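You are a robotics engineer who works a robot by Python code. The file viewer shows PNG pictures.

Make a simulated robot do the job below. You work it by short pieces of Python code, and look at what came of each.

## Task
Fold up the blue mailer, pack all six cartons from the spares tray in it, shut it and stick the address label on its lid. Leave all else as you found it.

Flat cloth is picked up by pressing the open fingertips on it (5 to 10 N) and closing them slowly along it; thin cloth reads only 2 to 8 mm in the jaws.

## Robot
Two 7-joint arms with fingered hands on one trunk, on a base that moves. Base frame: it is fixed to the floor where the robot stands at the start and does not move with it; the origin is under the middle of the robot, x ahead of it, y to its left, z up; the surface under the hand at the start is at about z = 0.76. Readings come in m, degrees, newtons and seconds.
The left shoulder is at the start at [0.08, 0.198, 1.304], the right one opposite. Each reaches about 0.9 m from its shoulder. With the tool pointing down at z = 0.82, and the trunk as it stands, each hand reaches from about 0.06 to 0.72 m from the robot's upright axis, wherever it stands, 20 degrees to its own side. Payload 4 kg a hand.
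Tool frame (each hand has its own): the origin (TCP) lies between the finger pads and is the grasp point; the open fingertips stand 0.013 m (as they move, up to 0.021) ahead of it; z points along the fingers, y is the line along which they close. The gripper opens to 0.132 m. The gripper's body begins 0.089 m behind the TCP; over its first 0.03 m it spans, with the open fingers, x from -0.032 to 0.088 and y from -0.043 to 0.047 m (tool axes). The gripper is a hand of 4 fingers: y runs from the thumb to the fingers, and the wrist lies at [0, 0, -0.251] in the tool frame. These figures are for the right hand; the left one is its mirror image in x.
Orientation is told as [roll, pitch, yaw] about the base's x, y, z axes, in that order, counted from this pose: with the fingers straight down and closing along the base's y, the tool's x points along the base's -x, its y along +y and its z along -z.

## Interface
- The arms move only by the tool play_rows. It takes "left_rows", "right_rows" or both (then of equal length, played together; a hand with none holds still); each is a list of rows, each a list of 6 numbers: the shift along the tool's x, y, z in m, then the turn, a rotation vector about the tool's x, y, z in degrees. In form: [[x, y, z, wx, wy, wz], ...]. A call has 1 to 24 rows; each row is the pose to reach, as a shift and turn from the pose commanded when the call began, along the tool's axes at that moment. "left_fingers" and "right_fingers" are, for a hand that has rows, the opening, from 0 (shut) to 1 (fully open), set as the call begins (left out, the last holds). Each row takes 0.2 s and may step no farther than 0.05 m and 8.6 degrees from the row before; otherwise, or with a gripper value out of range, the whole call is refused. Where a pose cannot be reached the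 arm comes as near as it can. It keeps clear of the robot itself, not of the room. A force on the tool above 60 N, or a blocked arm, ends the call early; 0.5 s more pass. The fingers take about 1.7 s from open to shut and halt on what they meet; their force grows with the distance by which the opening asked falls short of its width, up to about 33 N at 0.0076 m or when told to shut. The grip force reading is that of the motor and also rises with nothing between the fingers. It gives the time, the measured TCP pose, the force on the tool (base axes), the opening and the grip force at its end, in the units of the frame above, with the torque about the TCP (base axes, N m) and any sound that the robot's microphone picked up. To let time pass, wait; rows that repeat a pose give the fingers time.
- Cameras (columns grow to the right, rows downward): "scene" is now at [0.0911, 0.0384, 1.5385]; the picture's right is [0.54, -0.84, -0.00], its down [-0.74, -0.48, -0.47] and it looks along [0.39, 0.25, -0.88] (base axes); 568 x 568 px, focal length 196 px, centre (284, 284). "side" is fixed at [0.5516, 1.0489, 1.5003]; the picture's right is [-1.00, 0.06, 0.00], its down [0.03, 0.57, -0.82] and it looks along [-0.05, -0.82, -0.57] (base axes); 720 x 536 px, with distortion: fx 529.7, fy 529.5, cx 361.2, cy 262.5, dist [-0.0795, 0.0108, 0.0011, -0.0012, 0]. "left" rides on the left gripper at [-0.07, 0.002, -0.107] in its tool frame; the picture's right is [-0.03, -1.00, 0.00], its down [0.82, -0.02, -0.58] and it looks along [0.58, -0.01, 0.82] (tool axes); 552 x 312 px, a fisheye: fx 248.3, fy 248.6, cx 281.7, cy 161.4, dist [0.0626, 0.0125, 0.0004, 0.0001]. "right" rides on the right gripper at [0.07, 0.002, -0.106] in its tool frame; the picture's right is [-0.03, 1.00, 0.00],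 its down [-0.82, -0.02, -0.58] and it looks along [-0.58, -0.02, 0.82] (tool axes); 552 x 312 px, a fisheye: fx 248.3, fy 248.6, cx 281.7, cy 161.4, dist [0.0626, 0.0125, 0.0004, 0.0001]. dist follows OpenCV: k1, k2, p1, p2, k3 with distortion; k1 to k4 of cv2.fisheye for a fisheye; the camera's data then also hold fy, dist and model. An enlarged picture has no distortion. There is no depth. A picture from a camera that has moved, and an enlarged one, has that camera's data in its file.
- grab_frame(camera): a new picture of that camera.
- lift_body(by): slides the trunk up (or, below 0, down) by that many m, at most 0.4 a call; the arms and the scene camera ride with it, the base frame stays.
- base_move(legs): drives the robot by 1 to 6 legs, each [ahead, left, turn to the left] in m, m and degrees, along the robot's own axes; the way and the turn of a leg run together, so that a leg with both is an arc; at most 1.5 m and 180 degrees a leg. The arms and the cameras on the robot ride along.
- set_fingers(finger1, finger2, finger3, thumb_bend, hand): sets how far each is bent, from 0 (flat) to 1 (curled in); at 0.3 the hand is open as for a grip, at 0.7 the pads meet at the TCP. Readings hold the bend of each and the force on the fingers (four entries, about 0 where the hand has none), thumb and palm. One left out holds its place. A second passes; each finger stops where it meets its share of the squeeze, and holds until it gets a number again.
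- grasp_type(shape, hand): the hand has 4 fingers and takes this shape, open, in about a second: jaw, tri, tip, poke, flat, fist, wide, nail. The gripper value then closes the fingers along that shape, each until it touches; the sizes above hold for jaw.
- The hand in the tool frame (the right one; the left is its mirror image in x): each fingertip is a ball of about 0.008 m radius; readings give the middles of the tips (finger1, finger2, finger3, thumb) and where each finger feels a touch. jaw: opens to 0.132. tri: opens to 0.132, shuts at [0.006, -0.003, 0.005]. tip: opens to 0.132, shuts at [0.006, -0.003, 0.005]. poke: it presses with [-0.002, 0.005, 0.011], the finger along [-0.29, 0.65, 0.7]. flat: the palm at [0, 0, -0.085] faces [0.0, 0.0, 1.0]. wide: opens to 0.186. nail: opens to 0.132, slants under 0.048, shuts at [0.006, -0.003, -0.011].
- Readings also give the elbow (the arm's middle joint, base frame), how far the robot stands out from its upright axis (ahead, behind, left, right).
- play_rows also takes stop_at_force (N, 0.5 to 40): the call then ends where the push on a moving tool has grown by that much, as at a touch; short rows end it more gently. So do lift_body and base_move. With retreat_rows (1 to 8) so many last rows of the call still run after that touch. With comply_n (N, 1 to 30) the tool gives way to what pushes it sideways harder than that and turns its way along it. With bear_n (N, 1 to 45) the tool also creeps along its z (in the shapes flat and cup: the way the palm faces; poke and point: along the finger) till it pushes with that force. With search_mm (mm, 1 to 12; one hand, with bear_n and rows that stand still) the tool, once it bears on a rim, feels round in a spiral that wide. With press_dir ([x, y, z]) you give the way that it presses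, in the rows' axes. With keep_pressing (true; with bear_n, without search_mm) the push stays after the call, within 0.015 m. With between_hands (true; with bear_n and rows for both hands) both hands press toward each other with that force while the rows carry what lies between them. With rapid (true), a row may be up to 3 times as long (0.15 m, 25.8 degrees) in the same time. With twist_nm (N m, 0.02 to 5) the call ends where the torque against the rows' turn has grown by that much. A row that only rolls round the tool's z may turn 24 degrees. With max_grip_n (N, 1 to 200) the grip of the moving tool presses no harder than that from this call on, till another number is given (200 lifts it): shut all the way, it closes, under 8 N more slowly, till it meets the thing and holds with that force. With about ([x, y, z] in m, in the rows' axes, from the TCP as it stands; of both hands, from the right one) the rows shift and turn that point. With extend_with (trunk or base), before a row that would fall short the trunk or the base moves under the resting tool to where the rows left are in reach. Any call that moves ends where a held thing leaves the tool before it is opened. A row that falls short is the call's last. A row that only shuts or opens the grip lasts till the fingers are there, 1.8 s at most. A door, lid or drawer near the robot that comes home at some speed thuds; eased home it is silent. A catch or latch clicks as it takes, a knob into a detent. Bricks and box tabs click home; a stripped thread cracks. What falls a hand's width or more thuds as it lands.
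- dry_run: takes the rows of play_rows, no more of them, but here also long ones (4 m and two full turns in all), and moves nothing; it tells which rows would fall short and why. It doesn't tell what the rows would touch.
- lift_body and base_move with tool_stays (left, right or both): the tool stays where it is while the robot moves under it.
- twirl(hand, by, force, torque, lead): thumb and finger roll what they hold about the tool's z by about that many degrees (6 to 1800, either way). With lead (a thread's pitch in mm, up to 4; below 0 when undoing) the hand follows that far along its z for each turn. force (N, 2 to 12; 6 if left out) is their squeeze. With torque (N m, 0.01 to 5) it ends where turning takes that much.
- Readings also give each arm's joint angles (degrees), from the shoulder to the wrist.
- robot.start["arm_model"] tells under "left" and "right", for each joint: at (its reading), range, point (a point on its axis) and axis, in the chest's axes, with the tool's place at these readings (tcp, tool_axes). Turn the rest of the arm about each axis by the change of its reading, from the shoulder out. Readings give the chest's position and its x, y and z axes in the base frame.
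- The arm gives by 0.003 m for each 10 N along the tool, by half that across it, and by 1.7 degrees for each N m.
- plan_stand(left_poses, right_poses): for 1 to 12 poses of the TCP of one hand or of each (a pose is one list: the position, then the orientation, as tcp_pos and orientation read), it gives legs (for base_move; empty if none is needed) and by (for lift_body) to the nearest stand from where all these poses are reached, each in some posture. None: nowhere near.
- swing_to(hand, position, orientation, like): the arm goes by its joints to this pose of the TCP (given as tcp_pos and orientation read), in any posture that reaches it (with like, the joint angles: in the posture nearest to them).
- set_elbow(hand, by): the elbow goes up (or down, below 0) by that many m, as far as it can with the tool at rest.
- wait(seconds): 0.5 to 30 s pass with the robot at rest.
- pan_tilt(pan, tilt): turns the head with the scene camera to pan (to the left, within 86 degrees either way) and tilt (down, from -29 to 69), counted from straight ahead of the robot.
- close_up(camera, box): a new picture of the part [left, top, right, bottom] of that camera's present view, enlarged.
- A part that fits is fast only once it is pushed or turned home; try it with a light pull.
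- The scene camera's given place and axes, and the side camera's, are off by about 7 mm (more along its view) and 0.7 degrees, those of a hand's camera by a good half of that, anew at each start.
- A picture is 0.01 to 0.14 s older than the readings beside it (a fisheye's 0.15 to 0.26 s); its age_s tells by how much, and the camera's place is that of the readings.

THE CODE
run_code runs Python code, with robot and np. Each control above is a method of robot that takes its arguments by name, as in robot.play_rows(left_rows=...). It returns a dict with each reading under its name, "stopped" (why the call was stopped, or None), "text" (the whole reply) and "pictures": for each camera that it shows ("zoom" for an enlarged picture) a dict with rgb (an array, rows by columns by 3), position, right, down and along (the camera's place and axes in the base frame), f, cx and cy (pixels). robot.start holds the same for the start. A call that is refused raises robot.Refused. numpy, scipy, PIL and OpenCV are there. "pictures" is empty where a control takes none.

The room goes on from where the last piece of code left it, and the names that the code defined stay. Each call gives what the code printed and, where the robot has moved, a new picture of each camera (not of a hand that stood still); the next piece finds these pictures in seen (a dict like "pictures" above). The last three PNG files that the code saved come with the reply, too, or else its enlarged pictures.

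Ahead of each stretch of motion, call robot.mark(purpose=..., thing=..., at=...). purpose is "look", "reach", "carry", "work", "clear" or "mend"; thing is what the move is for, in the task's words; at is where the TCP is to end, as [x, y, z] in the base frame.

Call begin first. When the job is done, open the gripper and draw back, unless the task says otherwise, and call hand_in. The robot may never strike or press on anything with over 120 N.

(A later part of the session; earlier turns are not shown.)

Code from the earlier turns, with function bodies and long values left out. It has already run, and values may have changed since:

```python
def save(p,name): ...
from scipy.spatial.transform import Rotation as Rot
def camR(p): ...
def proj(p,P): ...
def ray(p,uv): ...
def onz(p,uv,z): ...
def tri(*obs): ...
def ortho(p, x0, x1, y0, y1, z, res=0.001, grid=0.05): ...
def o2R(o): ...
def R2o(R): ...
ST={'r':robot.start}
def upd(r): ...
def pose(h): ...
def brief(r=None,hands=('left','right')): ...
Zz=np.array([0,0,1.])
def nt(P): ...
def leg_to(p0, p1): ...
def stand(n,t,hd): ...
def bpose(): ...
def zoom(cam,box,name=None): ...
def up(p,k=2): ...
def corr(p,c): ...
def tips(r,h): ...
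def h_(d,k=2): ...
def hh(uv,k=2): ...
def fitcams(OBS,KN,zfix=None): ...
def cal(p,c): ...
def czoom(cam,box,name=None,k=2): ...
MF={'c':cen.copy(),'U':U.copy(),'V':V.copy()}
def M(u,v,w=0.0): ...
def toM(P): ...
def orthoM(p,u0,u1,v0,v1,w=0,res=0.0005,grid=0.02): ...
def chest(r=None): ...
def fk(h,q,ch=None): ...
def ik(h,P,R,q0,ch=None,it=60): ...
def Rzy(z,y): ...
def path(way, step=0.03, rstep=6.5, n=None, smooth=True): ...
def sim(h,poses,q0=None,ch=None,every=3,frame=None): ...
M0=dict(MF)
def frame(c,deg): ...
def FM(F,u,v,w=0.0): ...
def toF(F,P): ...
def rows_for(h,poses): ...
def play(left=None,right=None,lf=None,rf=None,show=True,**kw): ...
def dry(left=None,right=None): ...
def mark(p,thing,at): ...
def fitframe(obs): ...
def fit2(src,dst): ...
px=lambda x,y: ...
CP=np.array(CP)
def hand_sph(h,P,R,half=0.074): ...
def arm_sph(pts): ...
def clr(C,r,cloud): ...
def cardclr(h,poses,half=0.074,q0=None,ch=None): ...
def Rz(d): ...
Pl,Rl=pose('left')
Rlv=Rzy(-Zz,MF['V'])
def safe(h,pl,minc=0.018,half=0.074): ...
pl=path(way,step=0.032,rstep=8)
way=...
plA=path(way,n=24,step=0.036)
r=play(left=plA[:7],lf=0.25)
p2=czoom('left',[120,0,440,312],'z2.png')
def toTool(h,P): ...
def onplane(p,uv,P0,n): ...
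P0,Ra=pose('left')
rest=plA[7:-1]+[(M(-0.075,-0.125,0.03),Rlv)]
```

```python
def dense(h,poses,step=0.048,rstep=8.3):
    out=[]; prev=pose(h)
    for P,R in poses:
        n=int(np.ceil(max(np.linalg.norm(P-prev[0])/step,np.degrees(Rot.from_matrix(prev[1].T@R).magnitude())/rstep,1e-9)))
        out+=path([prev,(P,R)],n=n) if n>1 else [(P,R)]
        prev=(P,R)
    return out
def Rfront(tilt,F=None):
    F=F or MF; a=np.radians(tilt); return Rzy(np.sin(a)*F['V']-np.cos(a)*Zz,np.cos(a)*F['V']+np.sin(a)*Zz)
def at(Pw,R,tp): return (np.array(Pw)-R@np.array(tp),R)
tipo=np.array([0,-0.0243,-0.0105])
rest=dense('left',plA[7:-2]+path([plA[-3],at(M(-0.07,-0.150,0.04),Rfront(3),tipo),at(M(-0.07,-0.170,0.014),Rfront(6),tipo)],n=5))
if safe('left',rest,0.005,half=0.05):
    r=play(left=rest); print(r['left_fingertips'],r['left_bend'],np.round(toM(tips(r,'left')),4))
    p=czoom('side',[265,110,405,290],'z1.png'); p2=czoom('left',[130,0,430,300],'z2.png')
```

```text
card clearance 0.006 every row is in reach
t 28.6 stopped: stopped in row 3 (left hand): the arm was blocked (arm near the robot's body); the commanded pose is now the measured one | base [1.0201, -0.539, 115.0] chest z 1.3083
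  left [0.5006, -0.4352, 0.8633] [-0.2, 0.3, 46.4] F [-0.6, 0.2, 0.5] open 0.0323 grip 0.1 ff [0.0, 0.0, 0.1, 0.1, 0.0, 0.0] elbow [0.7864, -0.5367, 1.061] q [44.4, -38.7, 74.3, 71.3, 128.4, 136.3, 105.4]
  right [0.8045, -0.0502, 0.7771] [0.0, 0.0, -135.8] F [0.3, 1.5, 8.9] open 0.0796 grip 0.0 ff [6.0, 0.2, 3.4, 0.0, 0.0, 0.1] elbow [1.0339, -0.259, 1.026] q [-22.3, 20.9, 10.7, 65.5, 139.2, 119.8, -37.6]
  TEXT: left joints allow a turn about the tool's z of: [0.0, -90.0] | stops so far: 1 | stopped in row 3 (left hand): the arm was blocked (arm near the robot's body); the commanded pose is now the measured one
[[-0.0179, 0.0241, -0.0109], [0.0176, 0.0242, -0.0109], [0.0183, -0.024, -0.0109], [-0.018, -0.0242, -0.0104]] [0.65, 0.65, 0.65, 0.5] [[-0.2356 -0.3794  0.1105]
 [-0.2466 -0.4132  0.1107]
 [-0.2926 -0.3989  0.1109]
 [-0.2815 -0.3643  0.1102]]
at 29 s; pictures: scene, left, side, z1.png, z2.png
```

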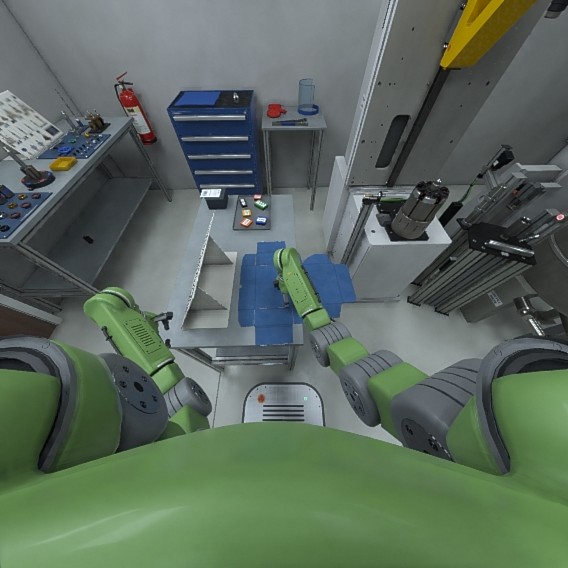

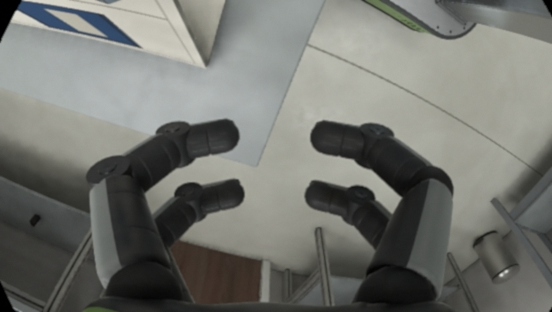

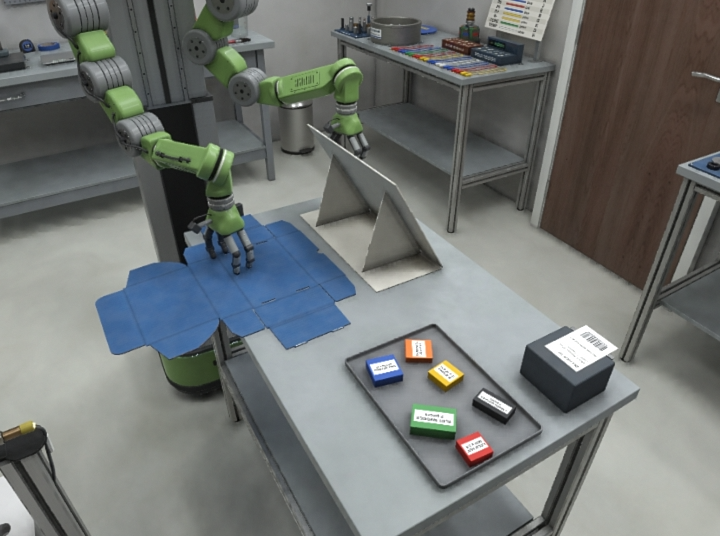

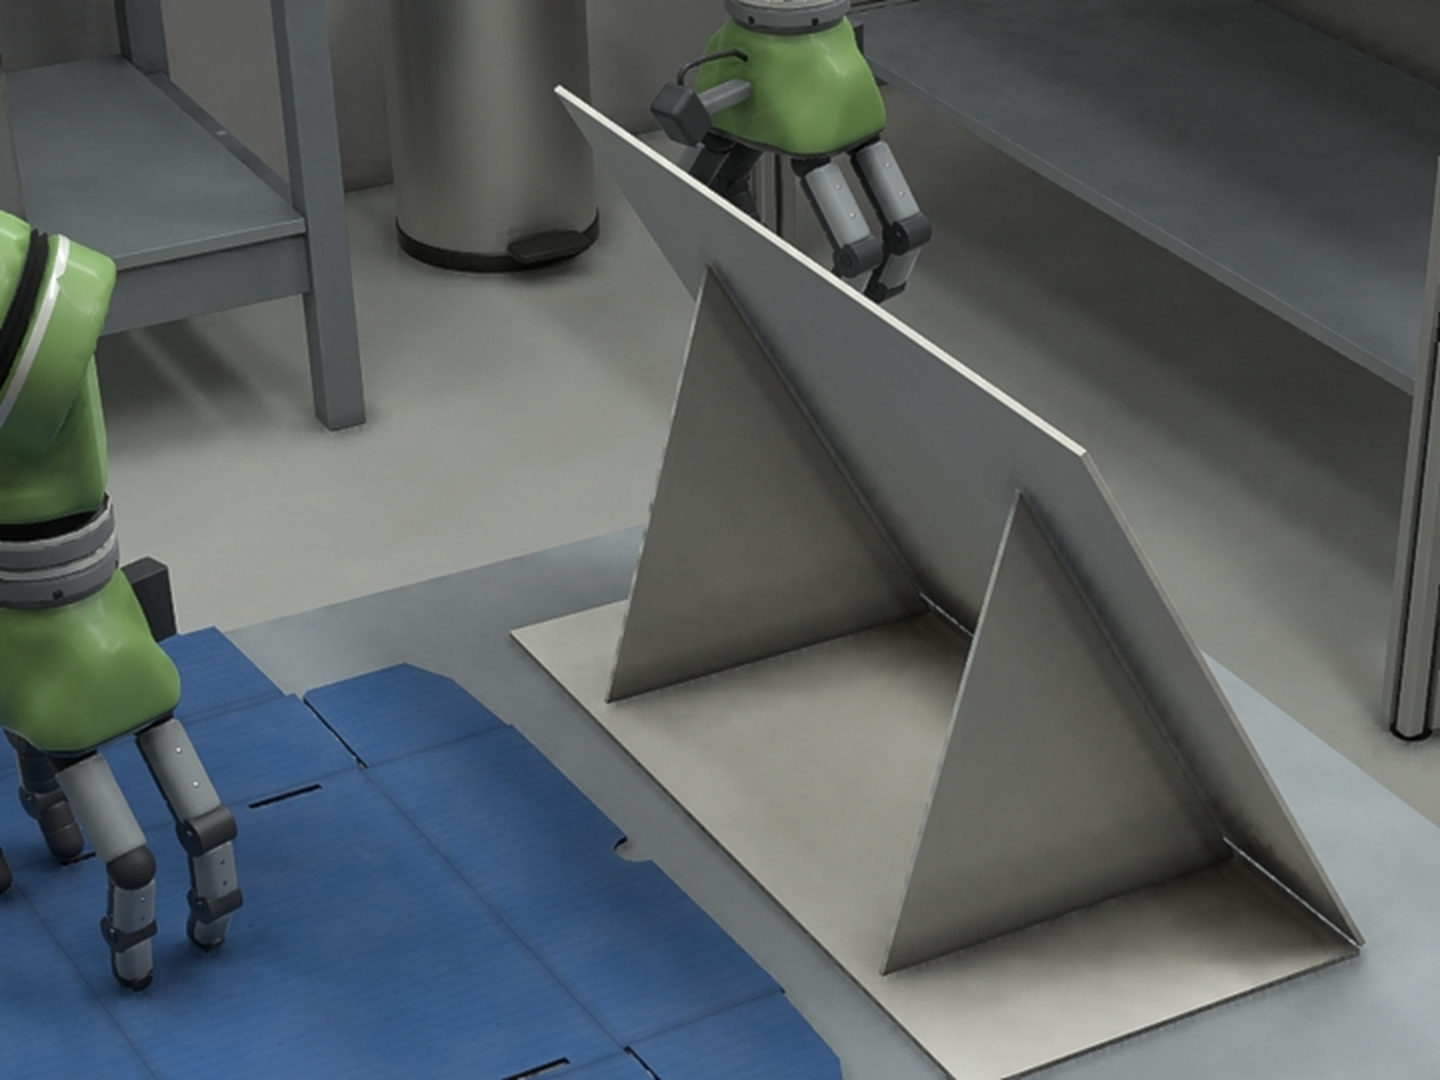

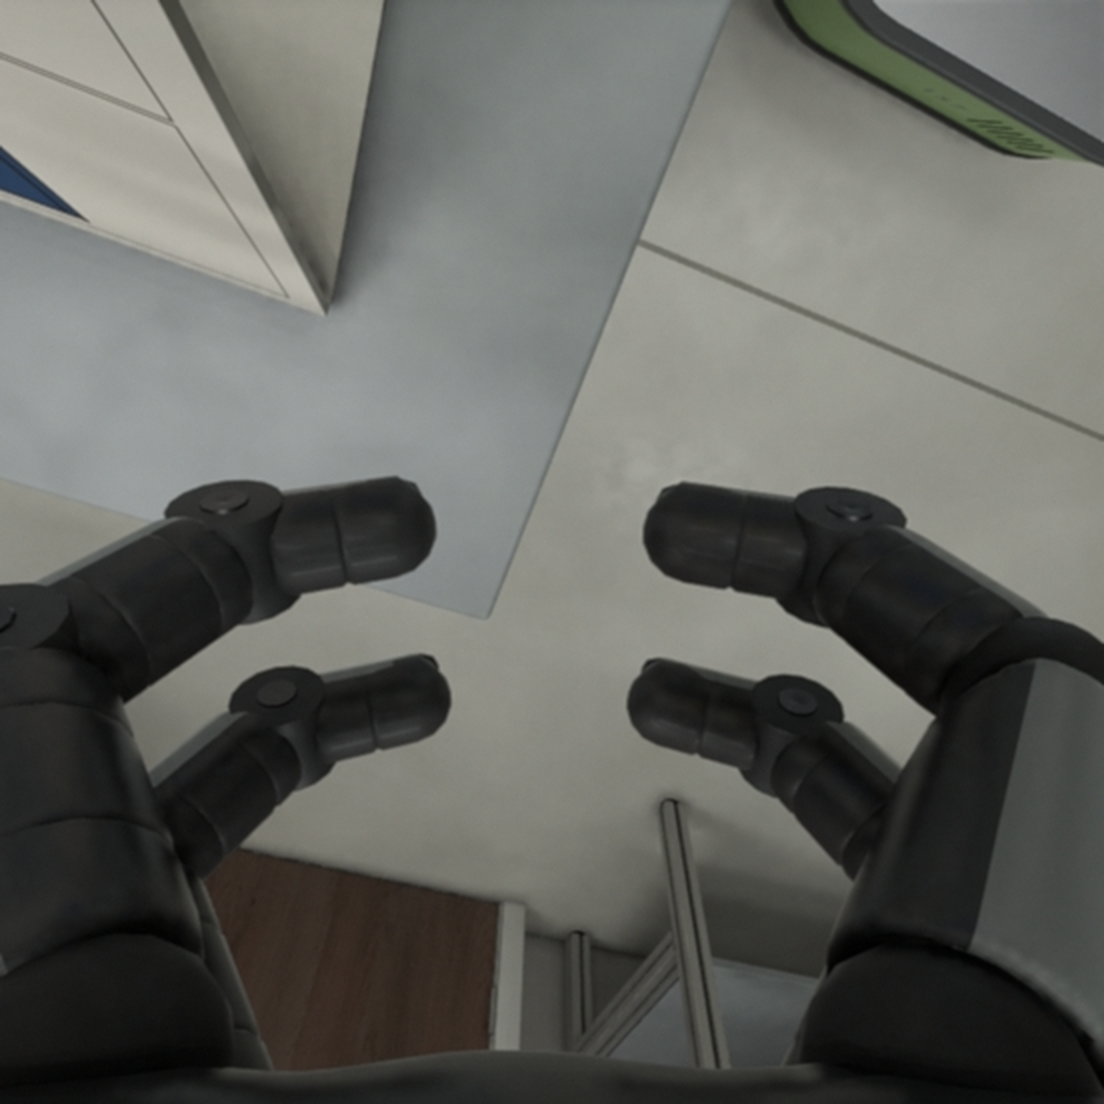

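```python
mark('mend','left arm posture',pose('left')[0])
r=upd(robot.set_elbow(hand='left',by=-0.08)); brief()
mark('reach','blue mailer front wall',M(-0.07,-0.147,0.0))
Pl2,Rl2=pose('left')
way=[(Pl2,Rl2),(FM(M0,-0.33,-0.32,0.07),Rz(-108)@Rl),(FM(M0,-0.325,-0.2,0.06),Rz(-145)@Rl),(FM(M0,-0.27,-0.11,0.055),Rz(-162)@Rl),(FM(M0,-0.17,-0.09,0.055),Rz(-172)@Rl),at(M(-0.07,-0.150,0.04),Rfront(3),tipo),at(M(-0.07,-0.170,0.014),Rfront(6),tipo)]
rest=dense('left',path(way,step=0.033,rstep=7.5)); print(len(rest))
if safe('left',rest,0.005,half=0.05):
    r=play(left=rest); print(r['left_fingertips'],r['left_bend'],np.round(toM(tips(r,'left')),4))
    p=czoom('side',[265,110,405,290],'z1.png'); p2=czoom('left',[130,0,430,300],'z2.png')
```

```text
t 30.0 stopped: None | base [1.0201, -0.5391, 115.0] chest z 1.2954
  left [0.5001, -0.4353, 0.8638] [-0.1, 0.1, 46.4] F [0.7, -0.2, 0.4] open 0.0323 grip 0.0 ff [0.0, 0.0, 0.1, 0.1, 0.1, 0.1] elbow [0.7714, -0.5347, 1.0058] q [44.4, -24.3, 50.4, 91.5, 107.7, 161.5, 84.6]
  right [0.806, -0.051, 0.778] [-0.1, -0.1, -135.9] F [-0.7, -1.2, 7.3] open 0.0802 grip 0.1 ff [1.5, 2.6, 3.2, 0.0, 0.0, 0.0] elbow [1.0351, -0.2607, 1.0231] q [-22.2, 15.2, 23.4, 59.0, 139.1, 120.3, -37.8]
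20
card clearance 0.006 every row is in reach
t 32.7 stopped: stopped in row 12 (left hand): the arm was blocked (arm near the robot's body); the commanded pose is now the measured one | base [1.0201, -0.5391, 115.0] chest z 1.2955
  left [0.6344, -0.39, 0.8234] [-0.8, 0.3, -24.5] F [-0.2, 0.3, -0.1] open 0.0323 grip 0.1 ff [0.0, 0.1, 0.1, 0.0, 0.0, 0.0] elbow [0.855, -0.5956, 1.0073] q [21.2, -42.1, 45.3, 106.7, 123.9, 141.9, 53.5]
  right [0.806, -0.051, 0.7785] [-0.1, -0.1, -135.9] F [1.5, 0.7, 8.5] open 0.0796 grip 0.1 ff [2.5, 3.2, 3.4, 0.0, 0.1, 0.0] elbow [1.0334, -0.2612, 1.025] q [-22.3, 15.2, 23.6, 58.6, 139.1, 120.1, -37.6]
  TEXT: left joints allow a turn about the tool's z of: [0.0, -130.0] | stops so far: 2 | stopped in row 12 (left hand): the arm was blocked (arm near the robot's body); the commanded pose is now the measured one
[[-0.0177, 0.0247, -0.0104], [0.0176, 0.025, -0.0109], [0.0183, -0.024, -0.0109], [-0.018, -0.0242, -0.0104]] [0.65, 0.65, 0.65, 0.5] [[-0.287  -0.2193  0.0699]
 [-0.2587 -0.2403  0.0705]
 [-0.2877 -0.2798  0.0712]
 [-0.3168 -0.258   0.0705]]
at 33 s; pictures: scene, left, side, z1.png, z2.png
```

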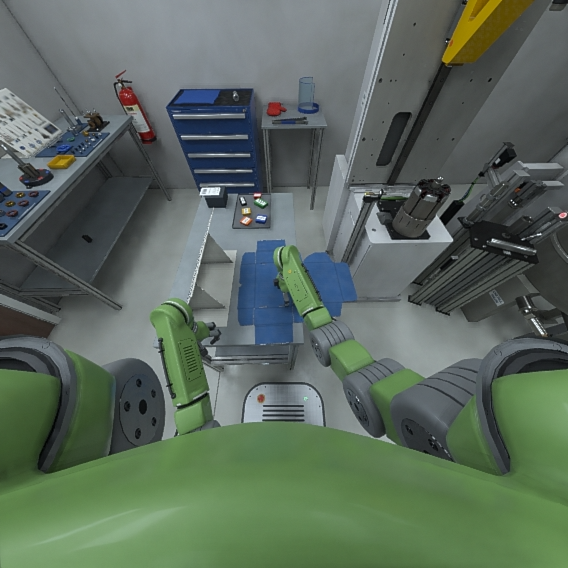

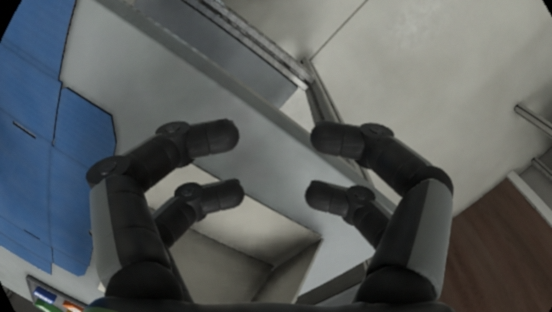

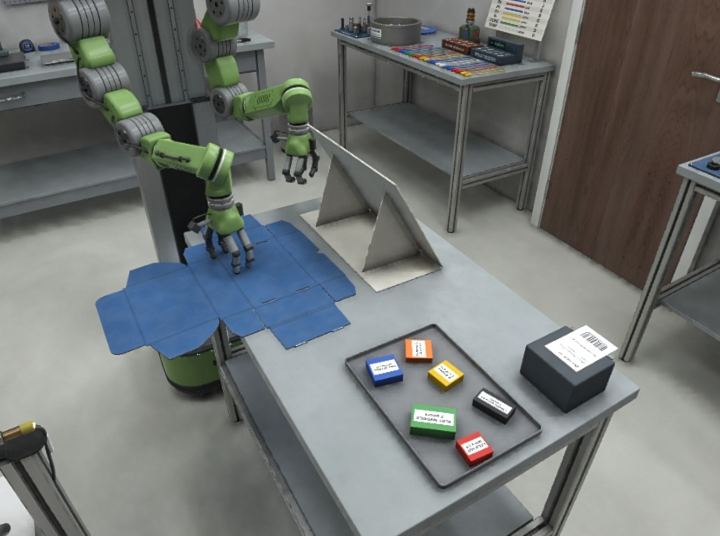

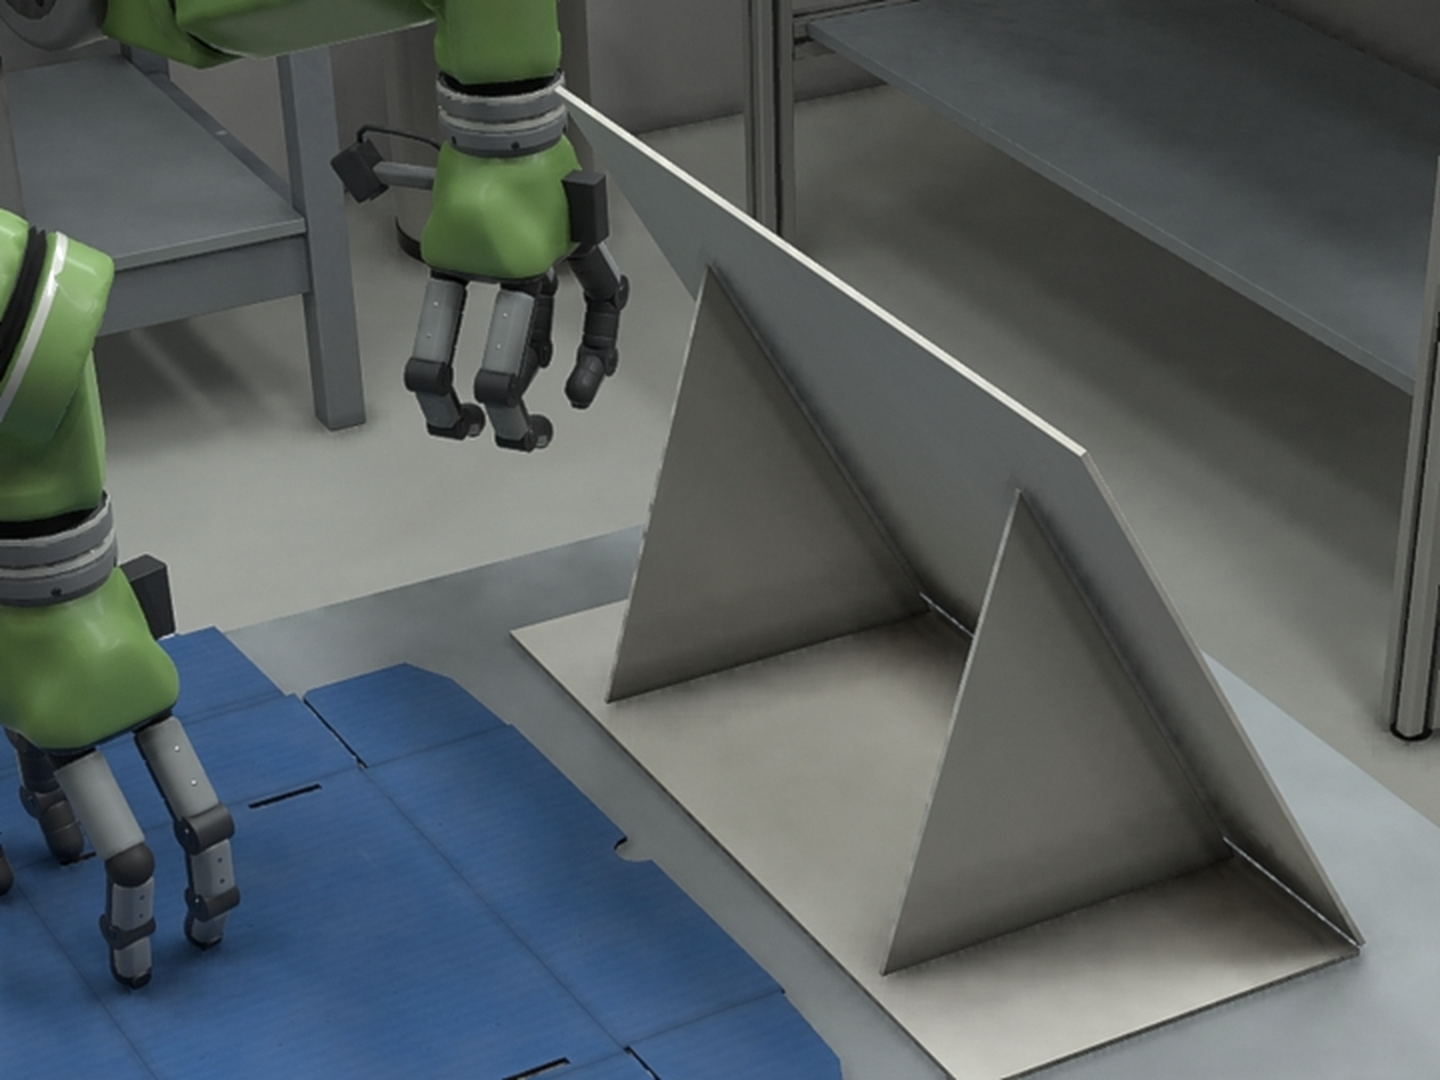

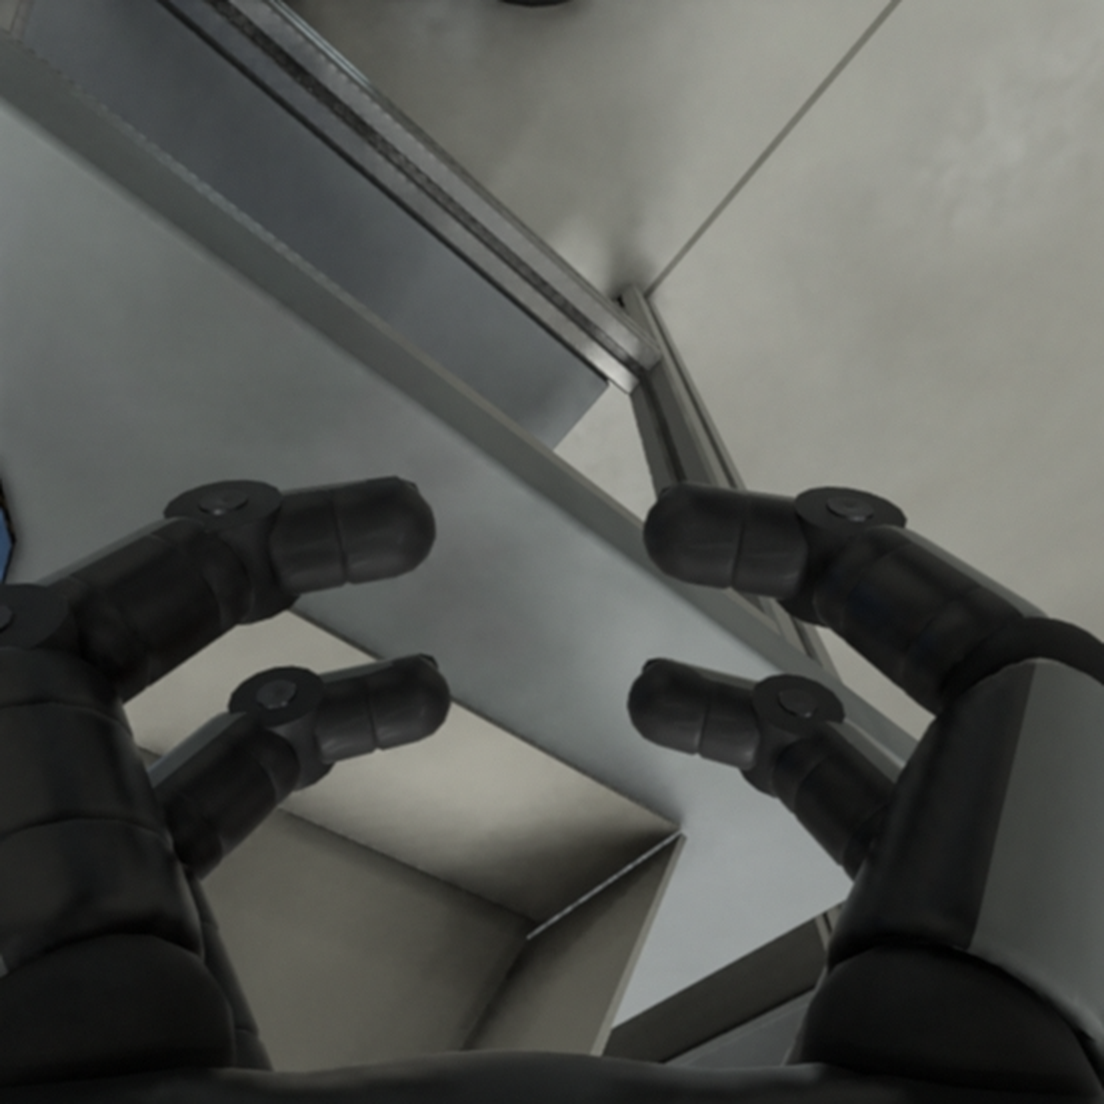

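```python
Pl2,Rl2=pose('left')
way=[(Pl2,Rl2),(FM(M0,-0.30,-0.16,0.055),Rz(-152)@Rl),(FM(M0,-0.255,-0.11,0.055),Rz(-164)@Rl),(FM(M0,-0.17,-0.09,0.055),Rz(-172)@Rl),at(M(-0.07,-0.150,0.04),Rfront(3),tipo),at(M(-0.07,-0.170,0.014),Rfront(6),tipo)]
rest=dense('left',path(way,step=0.028,rstep=7.5)); print(len(rest))
if safe('left',rest,0.005,half=0.05):
    r=play(left=rest); print(r['left_fingertips'],r['left_bend'],np.round(toM(tips(r,'left')),4))
    p=czoom('side',[265,110,405,290],'z1.png'); p2=czoom('left',[130,0,430,300],'z2.png')
```

```text
12
card clearance 0.006 every row is in reach
t 35.8 stopped: None | base [1.0201, -0.5391, 115.0] chest z 1.2958
  left [0.6226, -0.1485, 0.7716] [6.1, -0.1, -61.9] F [-0.9, 0.3, -0.1] open 0.0323 grip 0.1 ff [0.0, 0.0, 0.0, 0.0, 0.0, 0.0] elbow [0.743, -0.433, 1.0046] q [2.8, 3.8, 28.1, 68.0, 142.7, 124.3, 47.8]
  right [0.8059, -0.0509, 0.7781] [0.1, -0.2, -135.8] F [-1.3, 0.6, 7.4] open 0.0797 grip 0.1 ff [2.0, 2.8, 2.5, 0.0, 0.0, 0.0] elbow [1.0334, -0.2612, 1.025] q [-22.3, 15.1, 23.7, 58.6, 139.0, 120.4, -37.8]
  TEXT: left joints allow a turn about the tool's z of: [220.0, -120.0] | stops so far: 2
[[-0.0177, 0.0247, -0.0104], [0.0176, 0.025, -0.0109], [0.0183, -0.024, -0.0109], [-0.018, -0.0242, -0.0104]] [0.65, 0.65, 0.65, 0.5] [[-0.0874 -0.1222  0.0211]
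 [-0.0521 -0.1219  0.0216]
 [-0.0512 -0.1706  0.0164]
 [-0.0875 -0.1709  0.0159]]
at 36 s; pictures: scene, left, side, z1.png, z2.png
```

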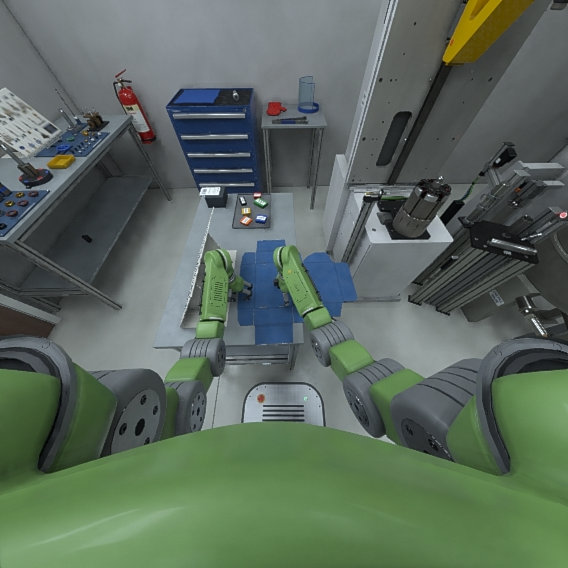

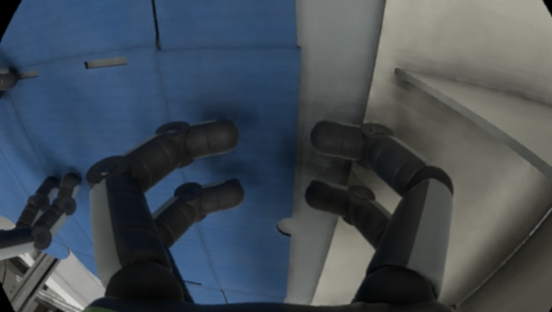

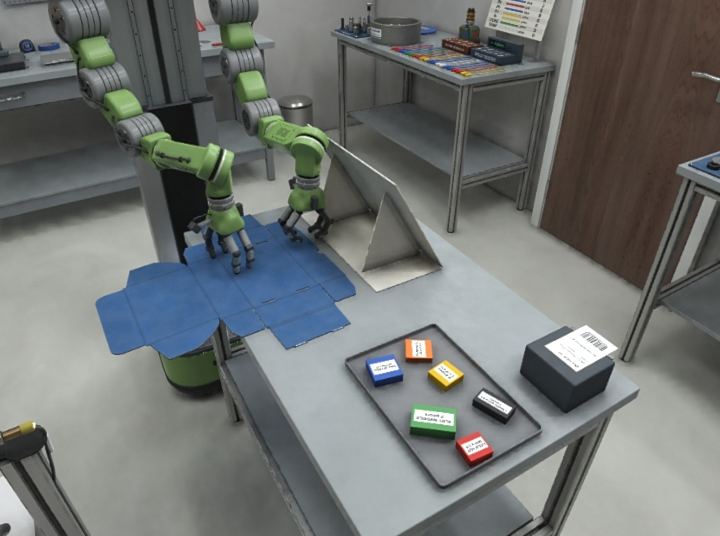

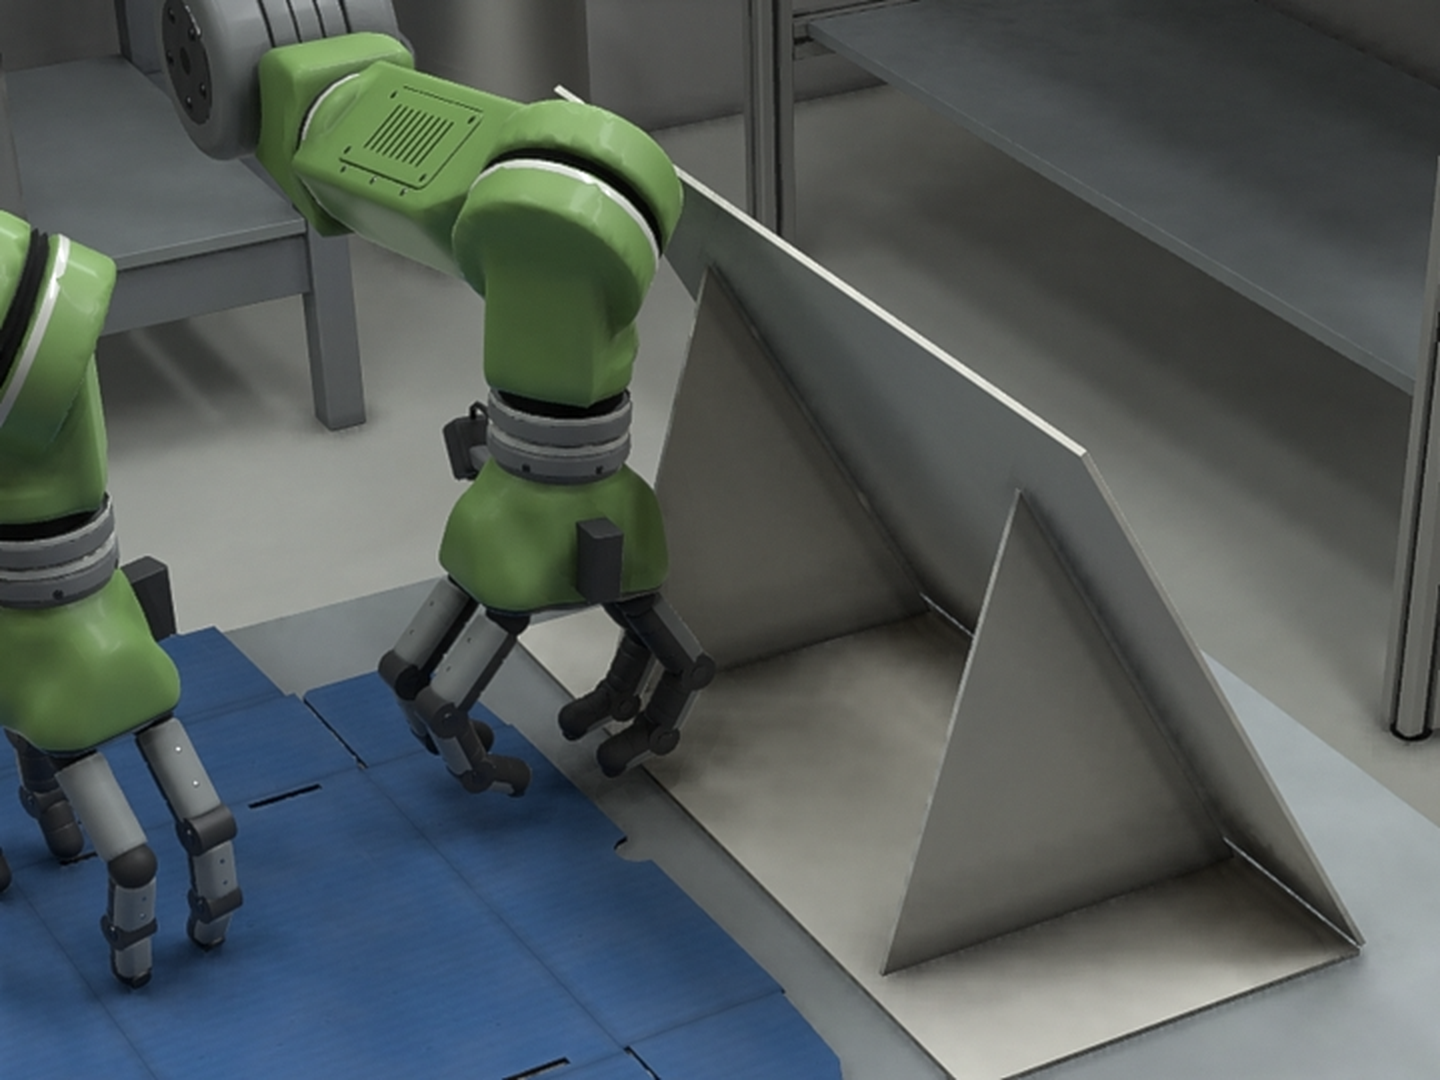

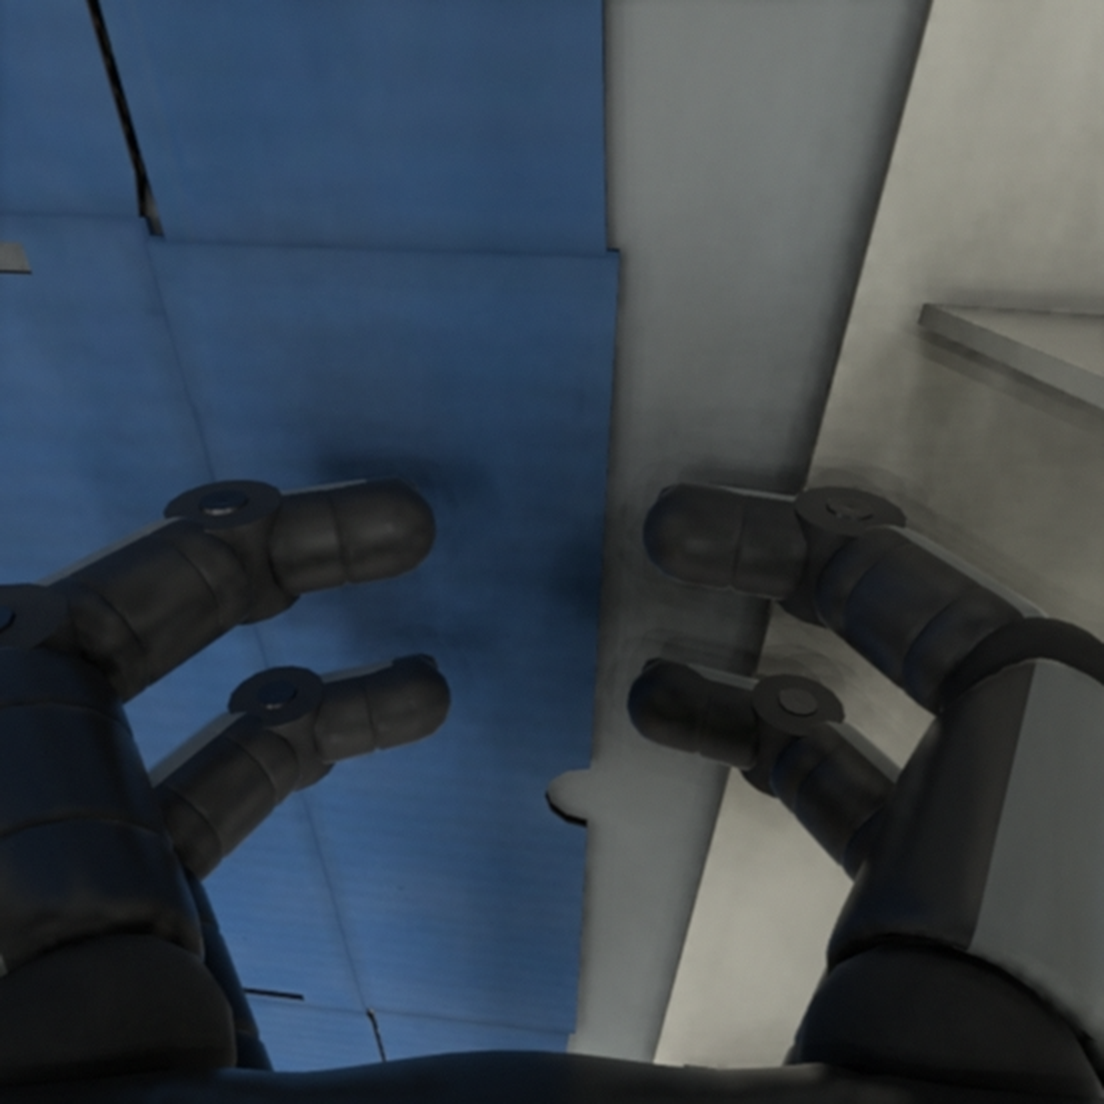

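```python
def showtips(h,r=None):
    r=r or ST['r']; print('  tips',np.round(toM(tips(r,h)),4).tolist(),'F(uvw)',np.round(np.array([MF['U'],MF['V'],Zz])@np.array(r[h+'_wrist_force']),1),'ff',r[h+'_finger forces'])
    if h+'_touch' in r: print('  touch',r[h+'_touch'])
mark('work','blue mailer front wall',M(-0.07,-0.132,0.0))
P,R=pose('left')
r=play(left=[(P-[0,0,0.004],R)]*5,bear_n=3); showtips('left')
P,R=pose('left')
r=play(left=path([(P,R),(P+0.014*MF['V'],R)],n=7),stop_at_force=7); showtips('left')
p=czoom('side',[280,190,350,243],'z1.png'); p2=czoom('left',[220,60,400,240],'z2.png')
```

```text
t 37.2 stopped: None | base [1.0201, -0.5391, 115.0] chest z 1.2958
  left [0.624, -0.1483, 0.7614] [6.1, -0.1, -61.8] F [0.1, 0.3, -0.3] open 0.0323 grip 0.1 ff [0.0, 0.1, 0.0, 0.1, 0.1, 0.1] elbow [0.7443, -0.4338, 1.003] q [2.7, 4.4, 26.6, 67.5, 144.1, 121.8, 49.3]
  right [0.8059, -0.0507, 0.7784] [0.0, -0.1, -135.9] F [-3.0, -0.2, 8.4] open 0.0797 grip 0.2 ff [4.2, 0.0, 3.9, 0.0, 0.1, 0.0] elbow [1.0339, -0.261, 1.0262] q [-22.3, 15.1, 23.7, 58.7, 138.9, 120.3, -37.7]
  TEXT: left joints allow a turn about the tool's z of: [220.0, -120.0] | stops so far: 2
  tips [[-0.0878, -0.1209, 0.0109], [-0.0525, -0.1206, 0.0114], [-0.0517, -0.1693, 0.0062], [-0.088, -0.1695, 0.0057]] F(uvw) [ 0.2  0.2 -0.3] ff [0.0, 0.1, 0.0, 0.1, 0.1, 0.1]
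t 39.1 stopped: None | base [1.0201, -0.5391, 115.0] chest z 1.2959
  left [0.6335, -0.142, 0.7622] [6.0, 0.0, -61.8] F [-3.8, -2.5, 0.7] open 0.0345 grip 0.0 ff [0.1, 0.0, 2.3, 0.0, 2.9, 0.0] elbow [0.7466, -0.4316, 1.002] q [1.0, 4.6, 26.4, 67.5, 144.1, 121.6, 51.1]
  right [0.8059, -0.0508, 0.7778] [0.1, -0.1, -135.9] F [1.6, 1.9, 9.2] open 0.079 grip 0.0 ff [3.2, 4.4, 1.1, 0.0, 0.0, 0.1] elbow [1.0324, -0.259, 1.0251] q [-22.2, 15.2, 23.7, 58.6, 138.9, 120.4, -37.8]
  TEXT: left joints allow a turn about the tool's z of: [230.0, -120.0] | stops so far: 2
  tips [[-0.0868, -0.1095, 0.0116], [-0.0515, -0.1092, 0.0122], [-0.0505, -0.1596, 0.0059], [-0.0871, -0.1619, 0.0055]] F(uvw) [-0.4 -4.5  0.7] ff [0.1, 0.0, 2.3, 0.0, 2.9, 0.0]
  touch [None, None, [0.0185, -0.0221, -0.0034], [-0.0178, -0.022, -0.0016]]
at 39 s; pictures: scene, left, side, z1.png, z2.png
```

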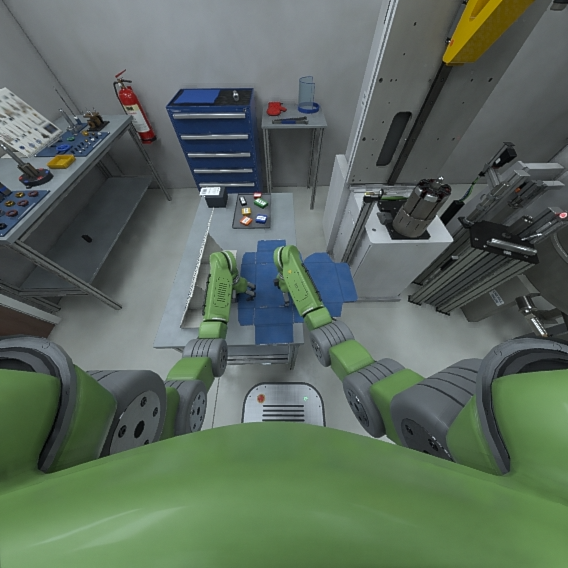

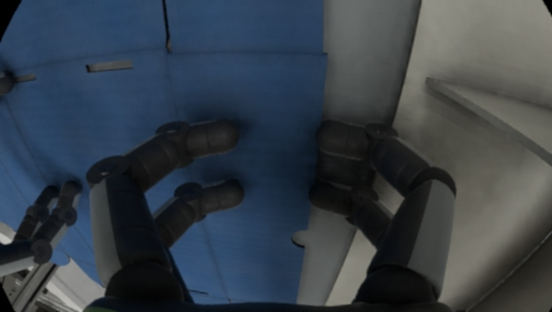

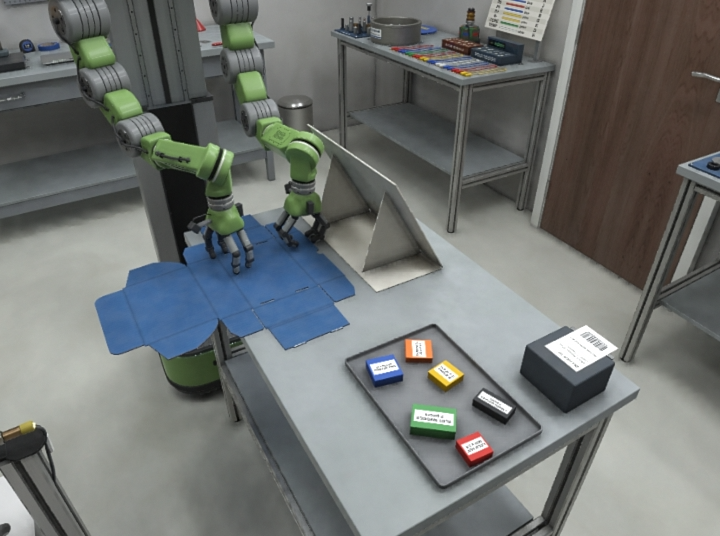

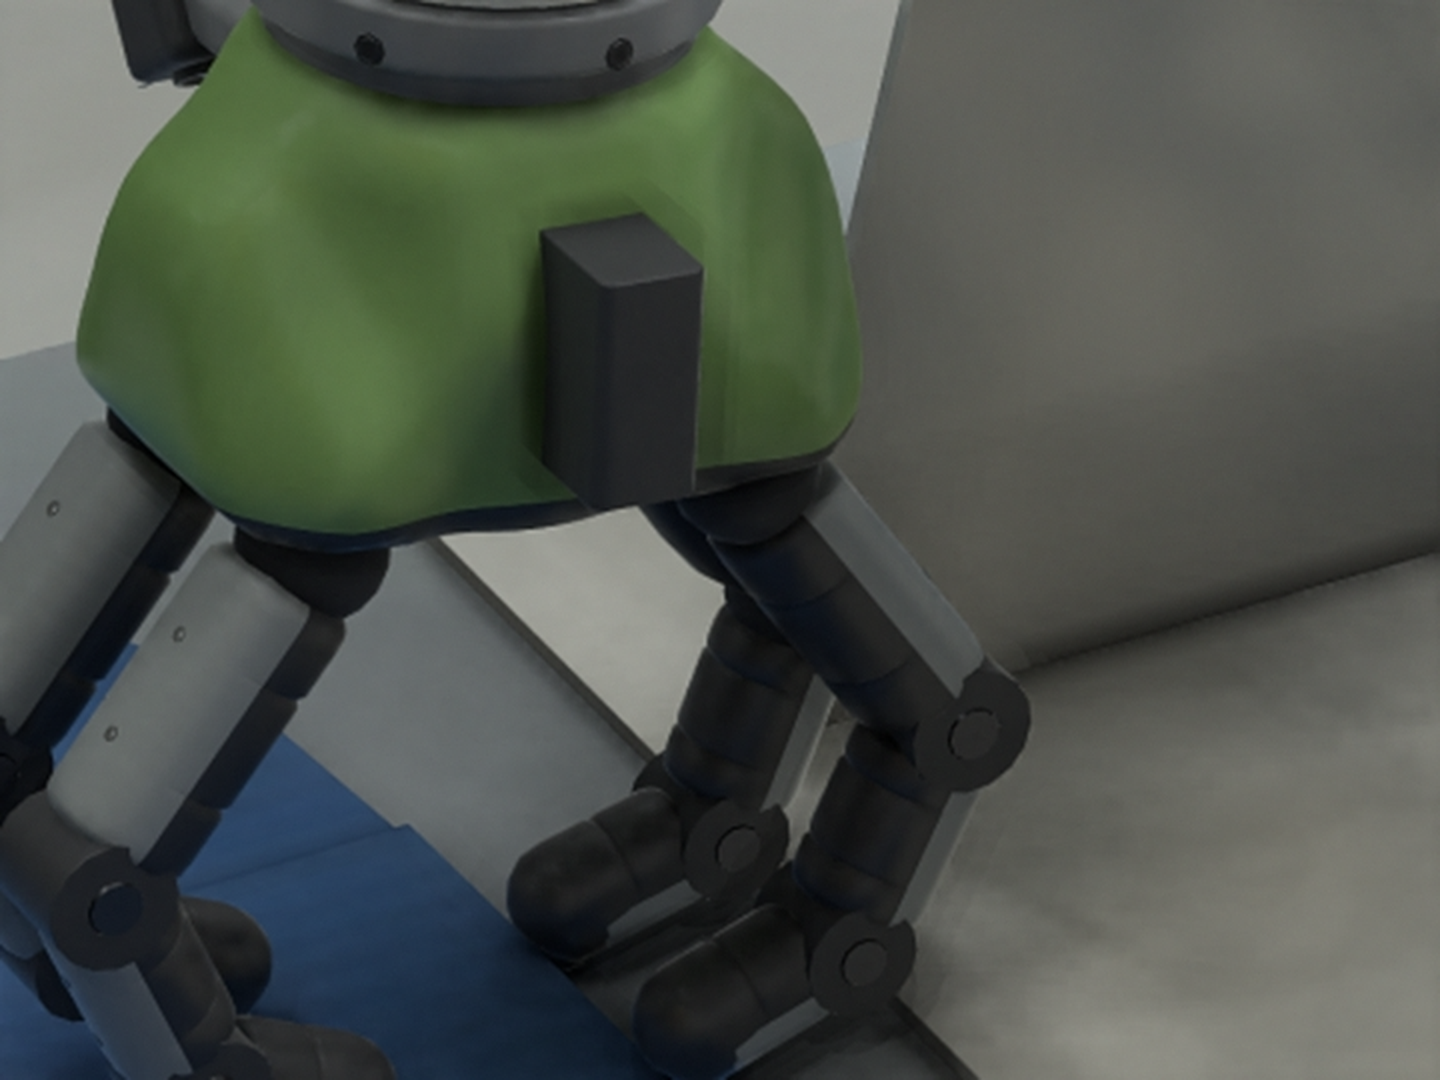

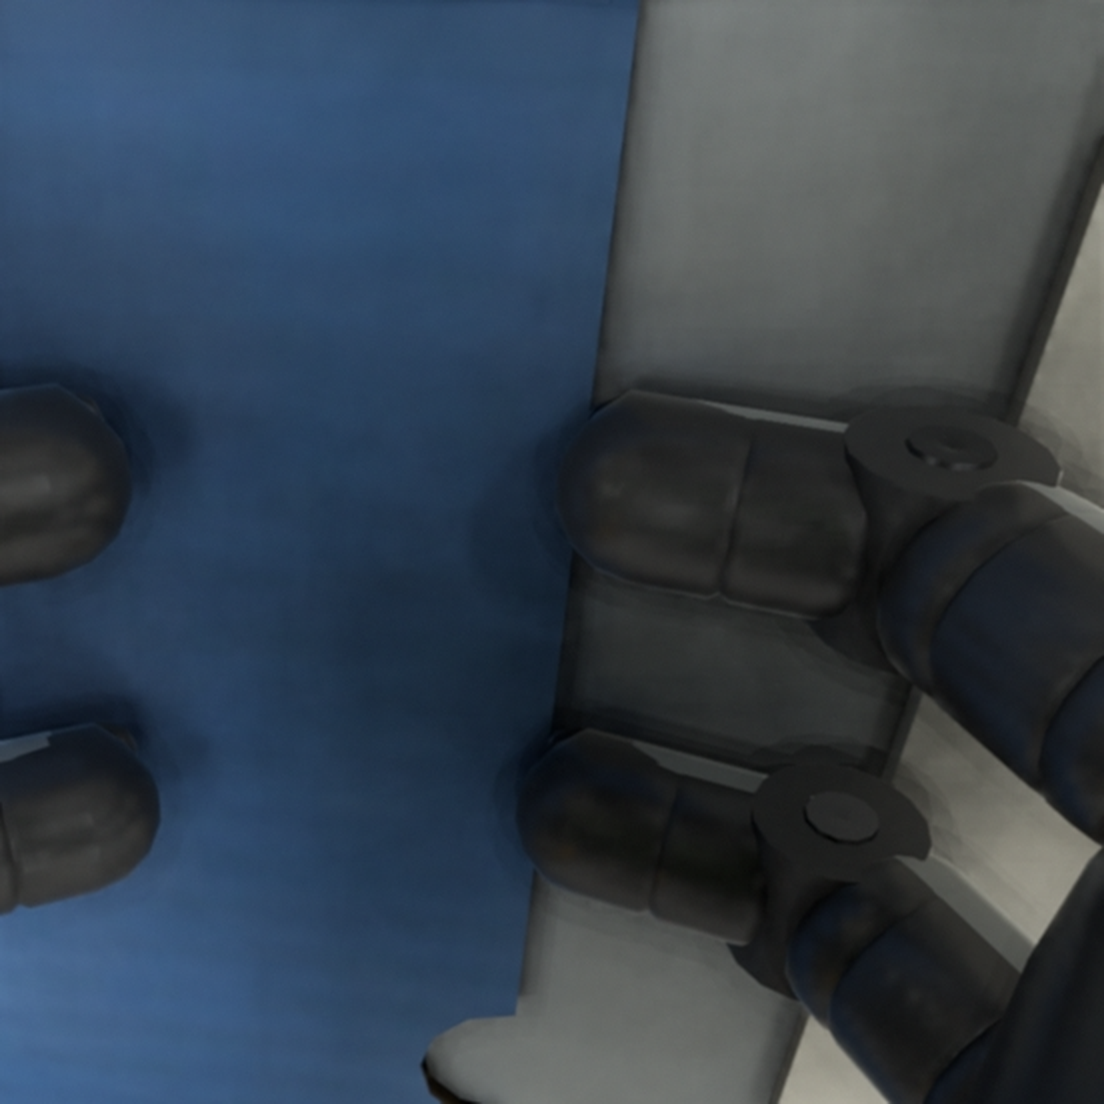

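```python
def rot_about(P,c,axis,deg): return c+Rot.from_rotvec(np.array(axis)*np.radians(deg)).apply(P-c)
P,R=pose('left'); nail=np.array([0,-0.022,-0.0025]); N0=P+R@nail; hinge=M(-0.07,-0.0815,-0.001)
axF=-MF['U'] if np.cross(-MF['U'],-MF['V'])[2]>0 else MF['U']
print(toM(N0),toM(rot_about(N0,hinge,axF,10)))
ps=[at(rot_about(N0,hinge,axF,a)+0.0005*MF['V'],R,nail) for a in(1,2.5,4.5,7,10)]
r=play(left=ps); showtips('left')
p=czoom('side',[265,195,365,270],'z1.png'); p2=czoom('left',[220,60,400,240],'z2.png')
```

```text
[-0.06902489 -0.15509279 -0.00111332] [-0.06902489 -0.15399442  0.01166765]
t 40.6 stopped: None | base [1.0202, -0.539, 115.0] chest z 1.2959
  left [0.6387, -0.1421, 0.7731] [6.1, 0.0, -61.9] F [0.1, -0.9, 1.0] open 0.0319 grip 0.0 ff [0.0, 0.1, 0.0, 0.1, 0.0, 0.0] elbow [0.7483, -0.4306, 1.0089] q [0.6, 3.8, 28.1, 68.5, 142.6, 124.4, 50.0]
  right [0.8064, -0.051, 0.7776] [0.1, 0.2, -135.8] F [0.8, -0.1, 7.9] open 0.0787 grip 0.1 ff [3.3, 1.2, 3.4, 0.1, 0.0, 0.0] elbow [1.0324, -0.259, 1.0251] q [-22.3, 15.1, 23.7, 58.6, 138.8, 120.4, -37.9]
  TEXT: left joints allow a turn about the tool's z of: [230.0, -120.0] | stops so far: 2
  tips [[-0.0894, -0.105, 0.0226], [-0.0541, -0.1047, 0.0231], [-0.0535, -0.1525, 0.019], [-0.0895, -0.1524, 0.0181]] F(uvw) [-0.8 -0.3  1. ] ff [0.0, 0.1, 0.0, 0.1, 0.0, 0.0]
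at 41 s; pictures: scene, left, side, z1.png, z2.png
```

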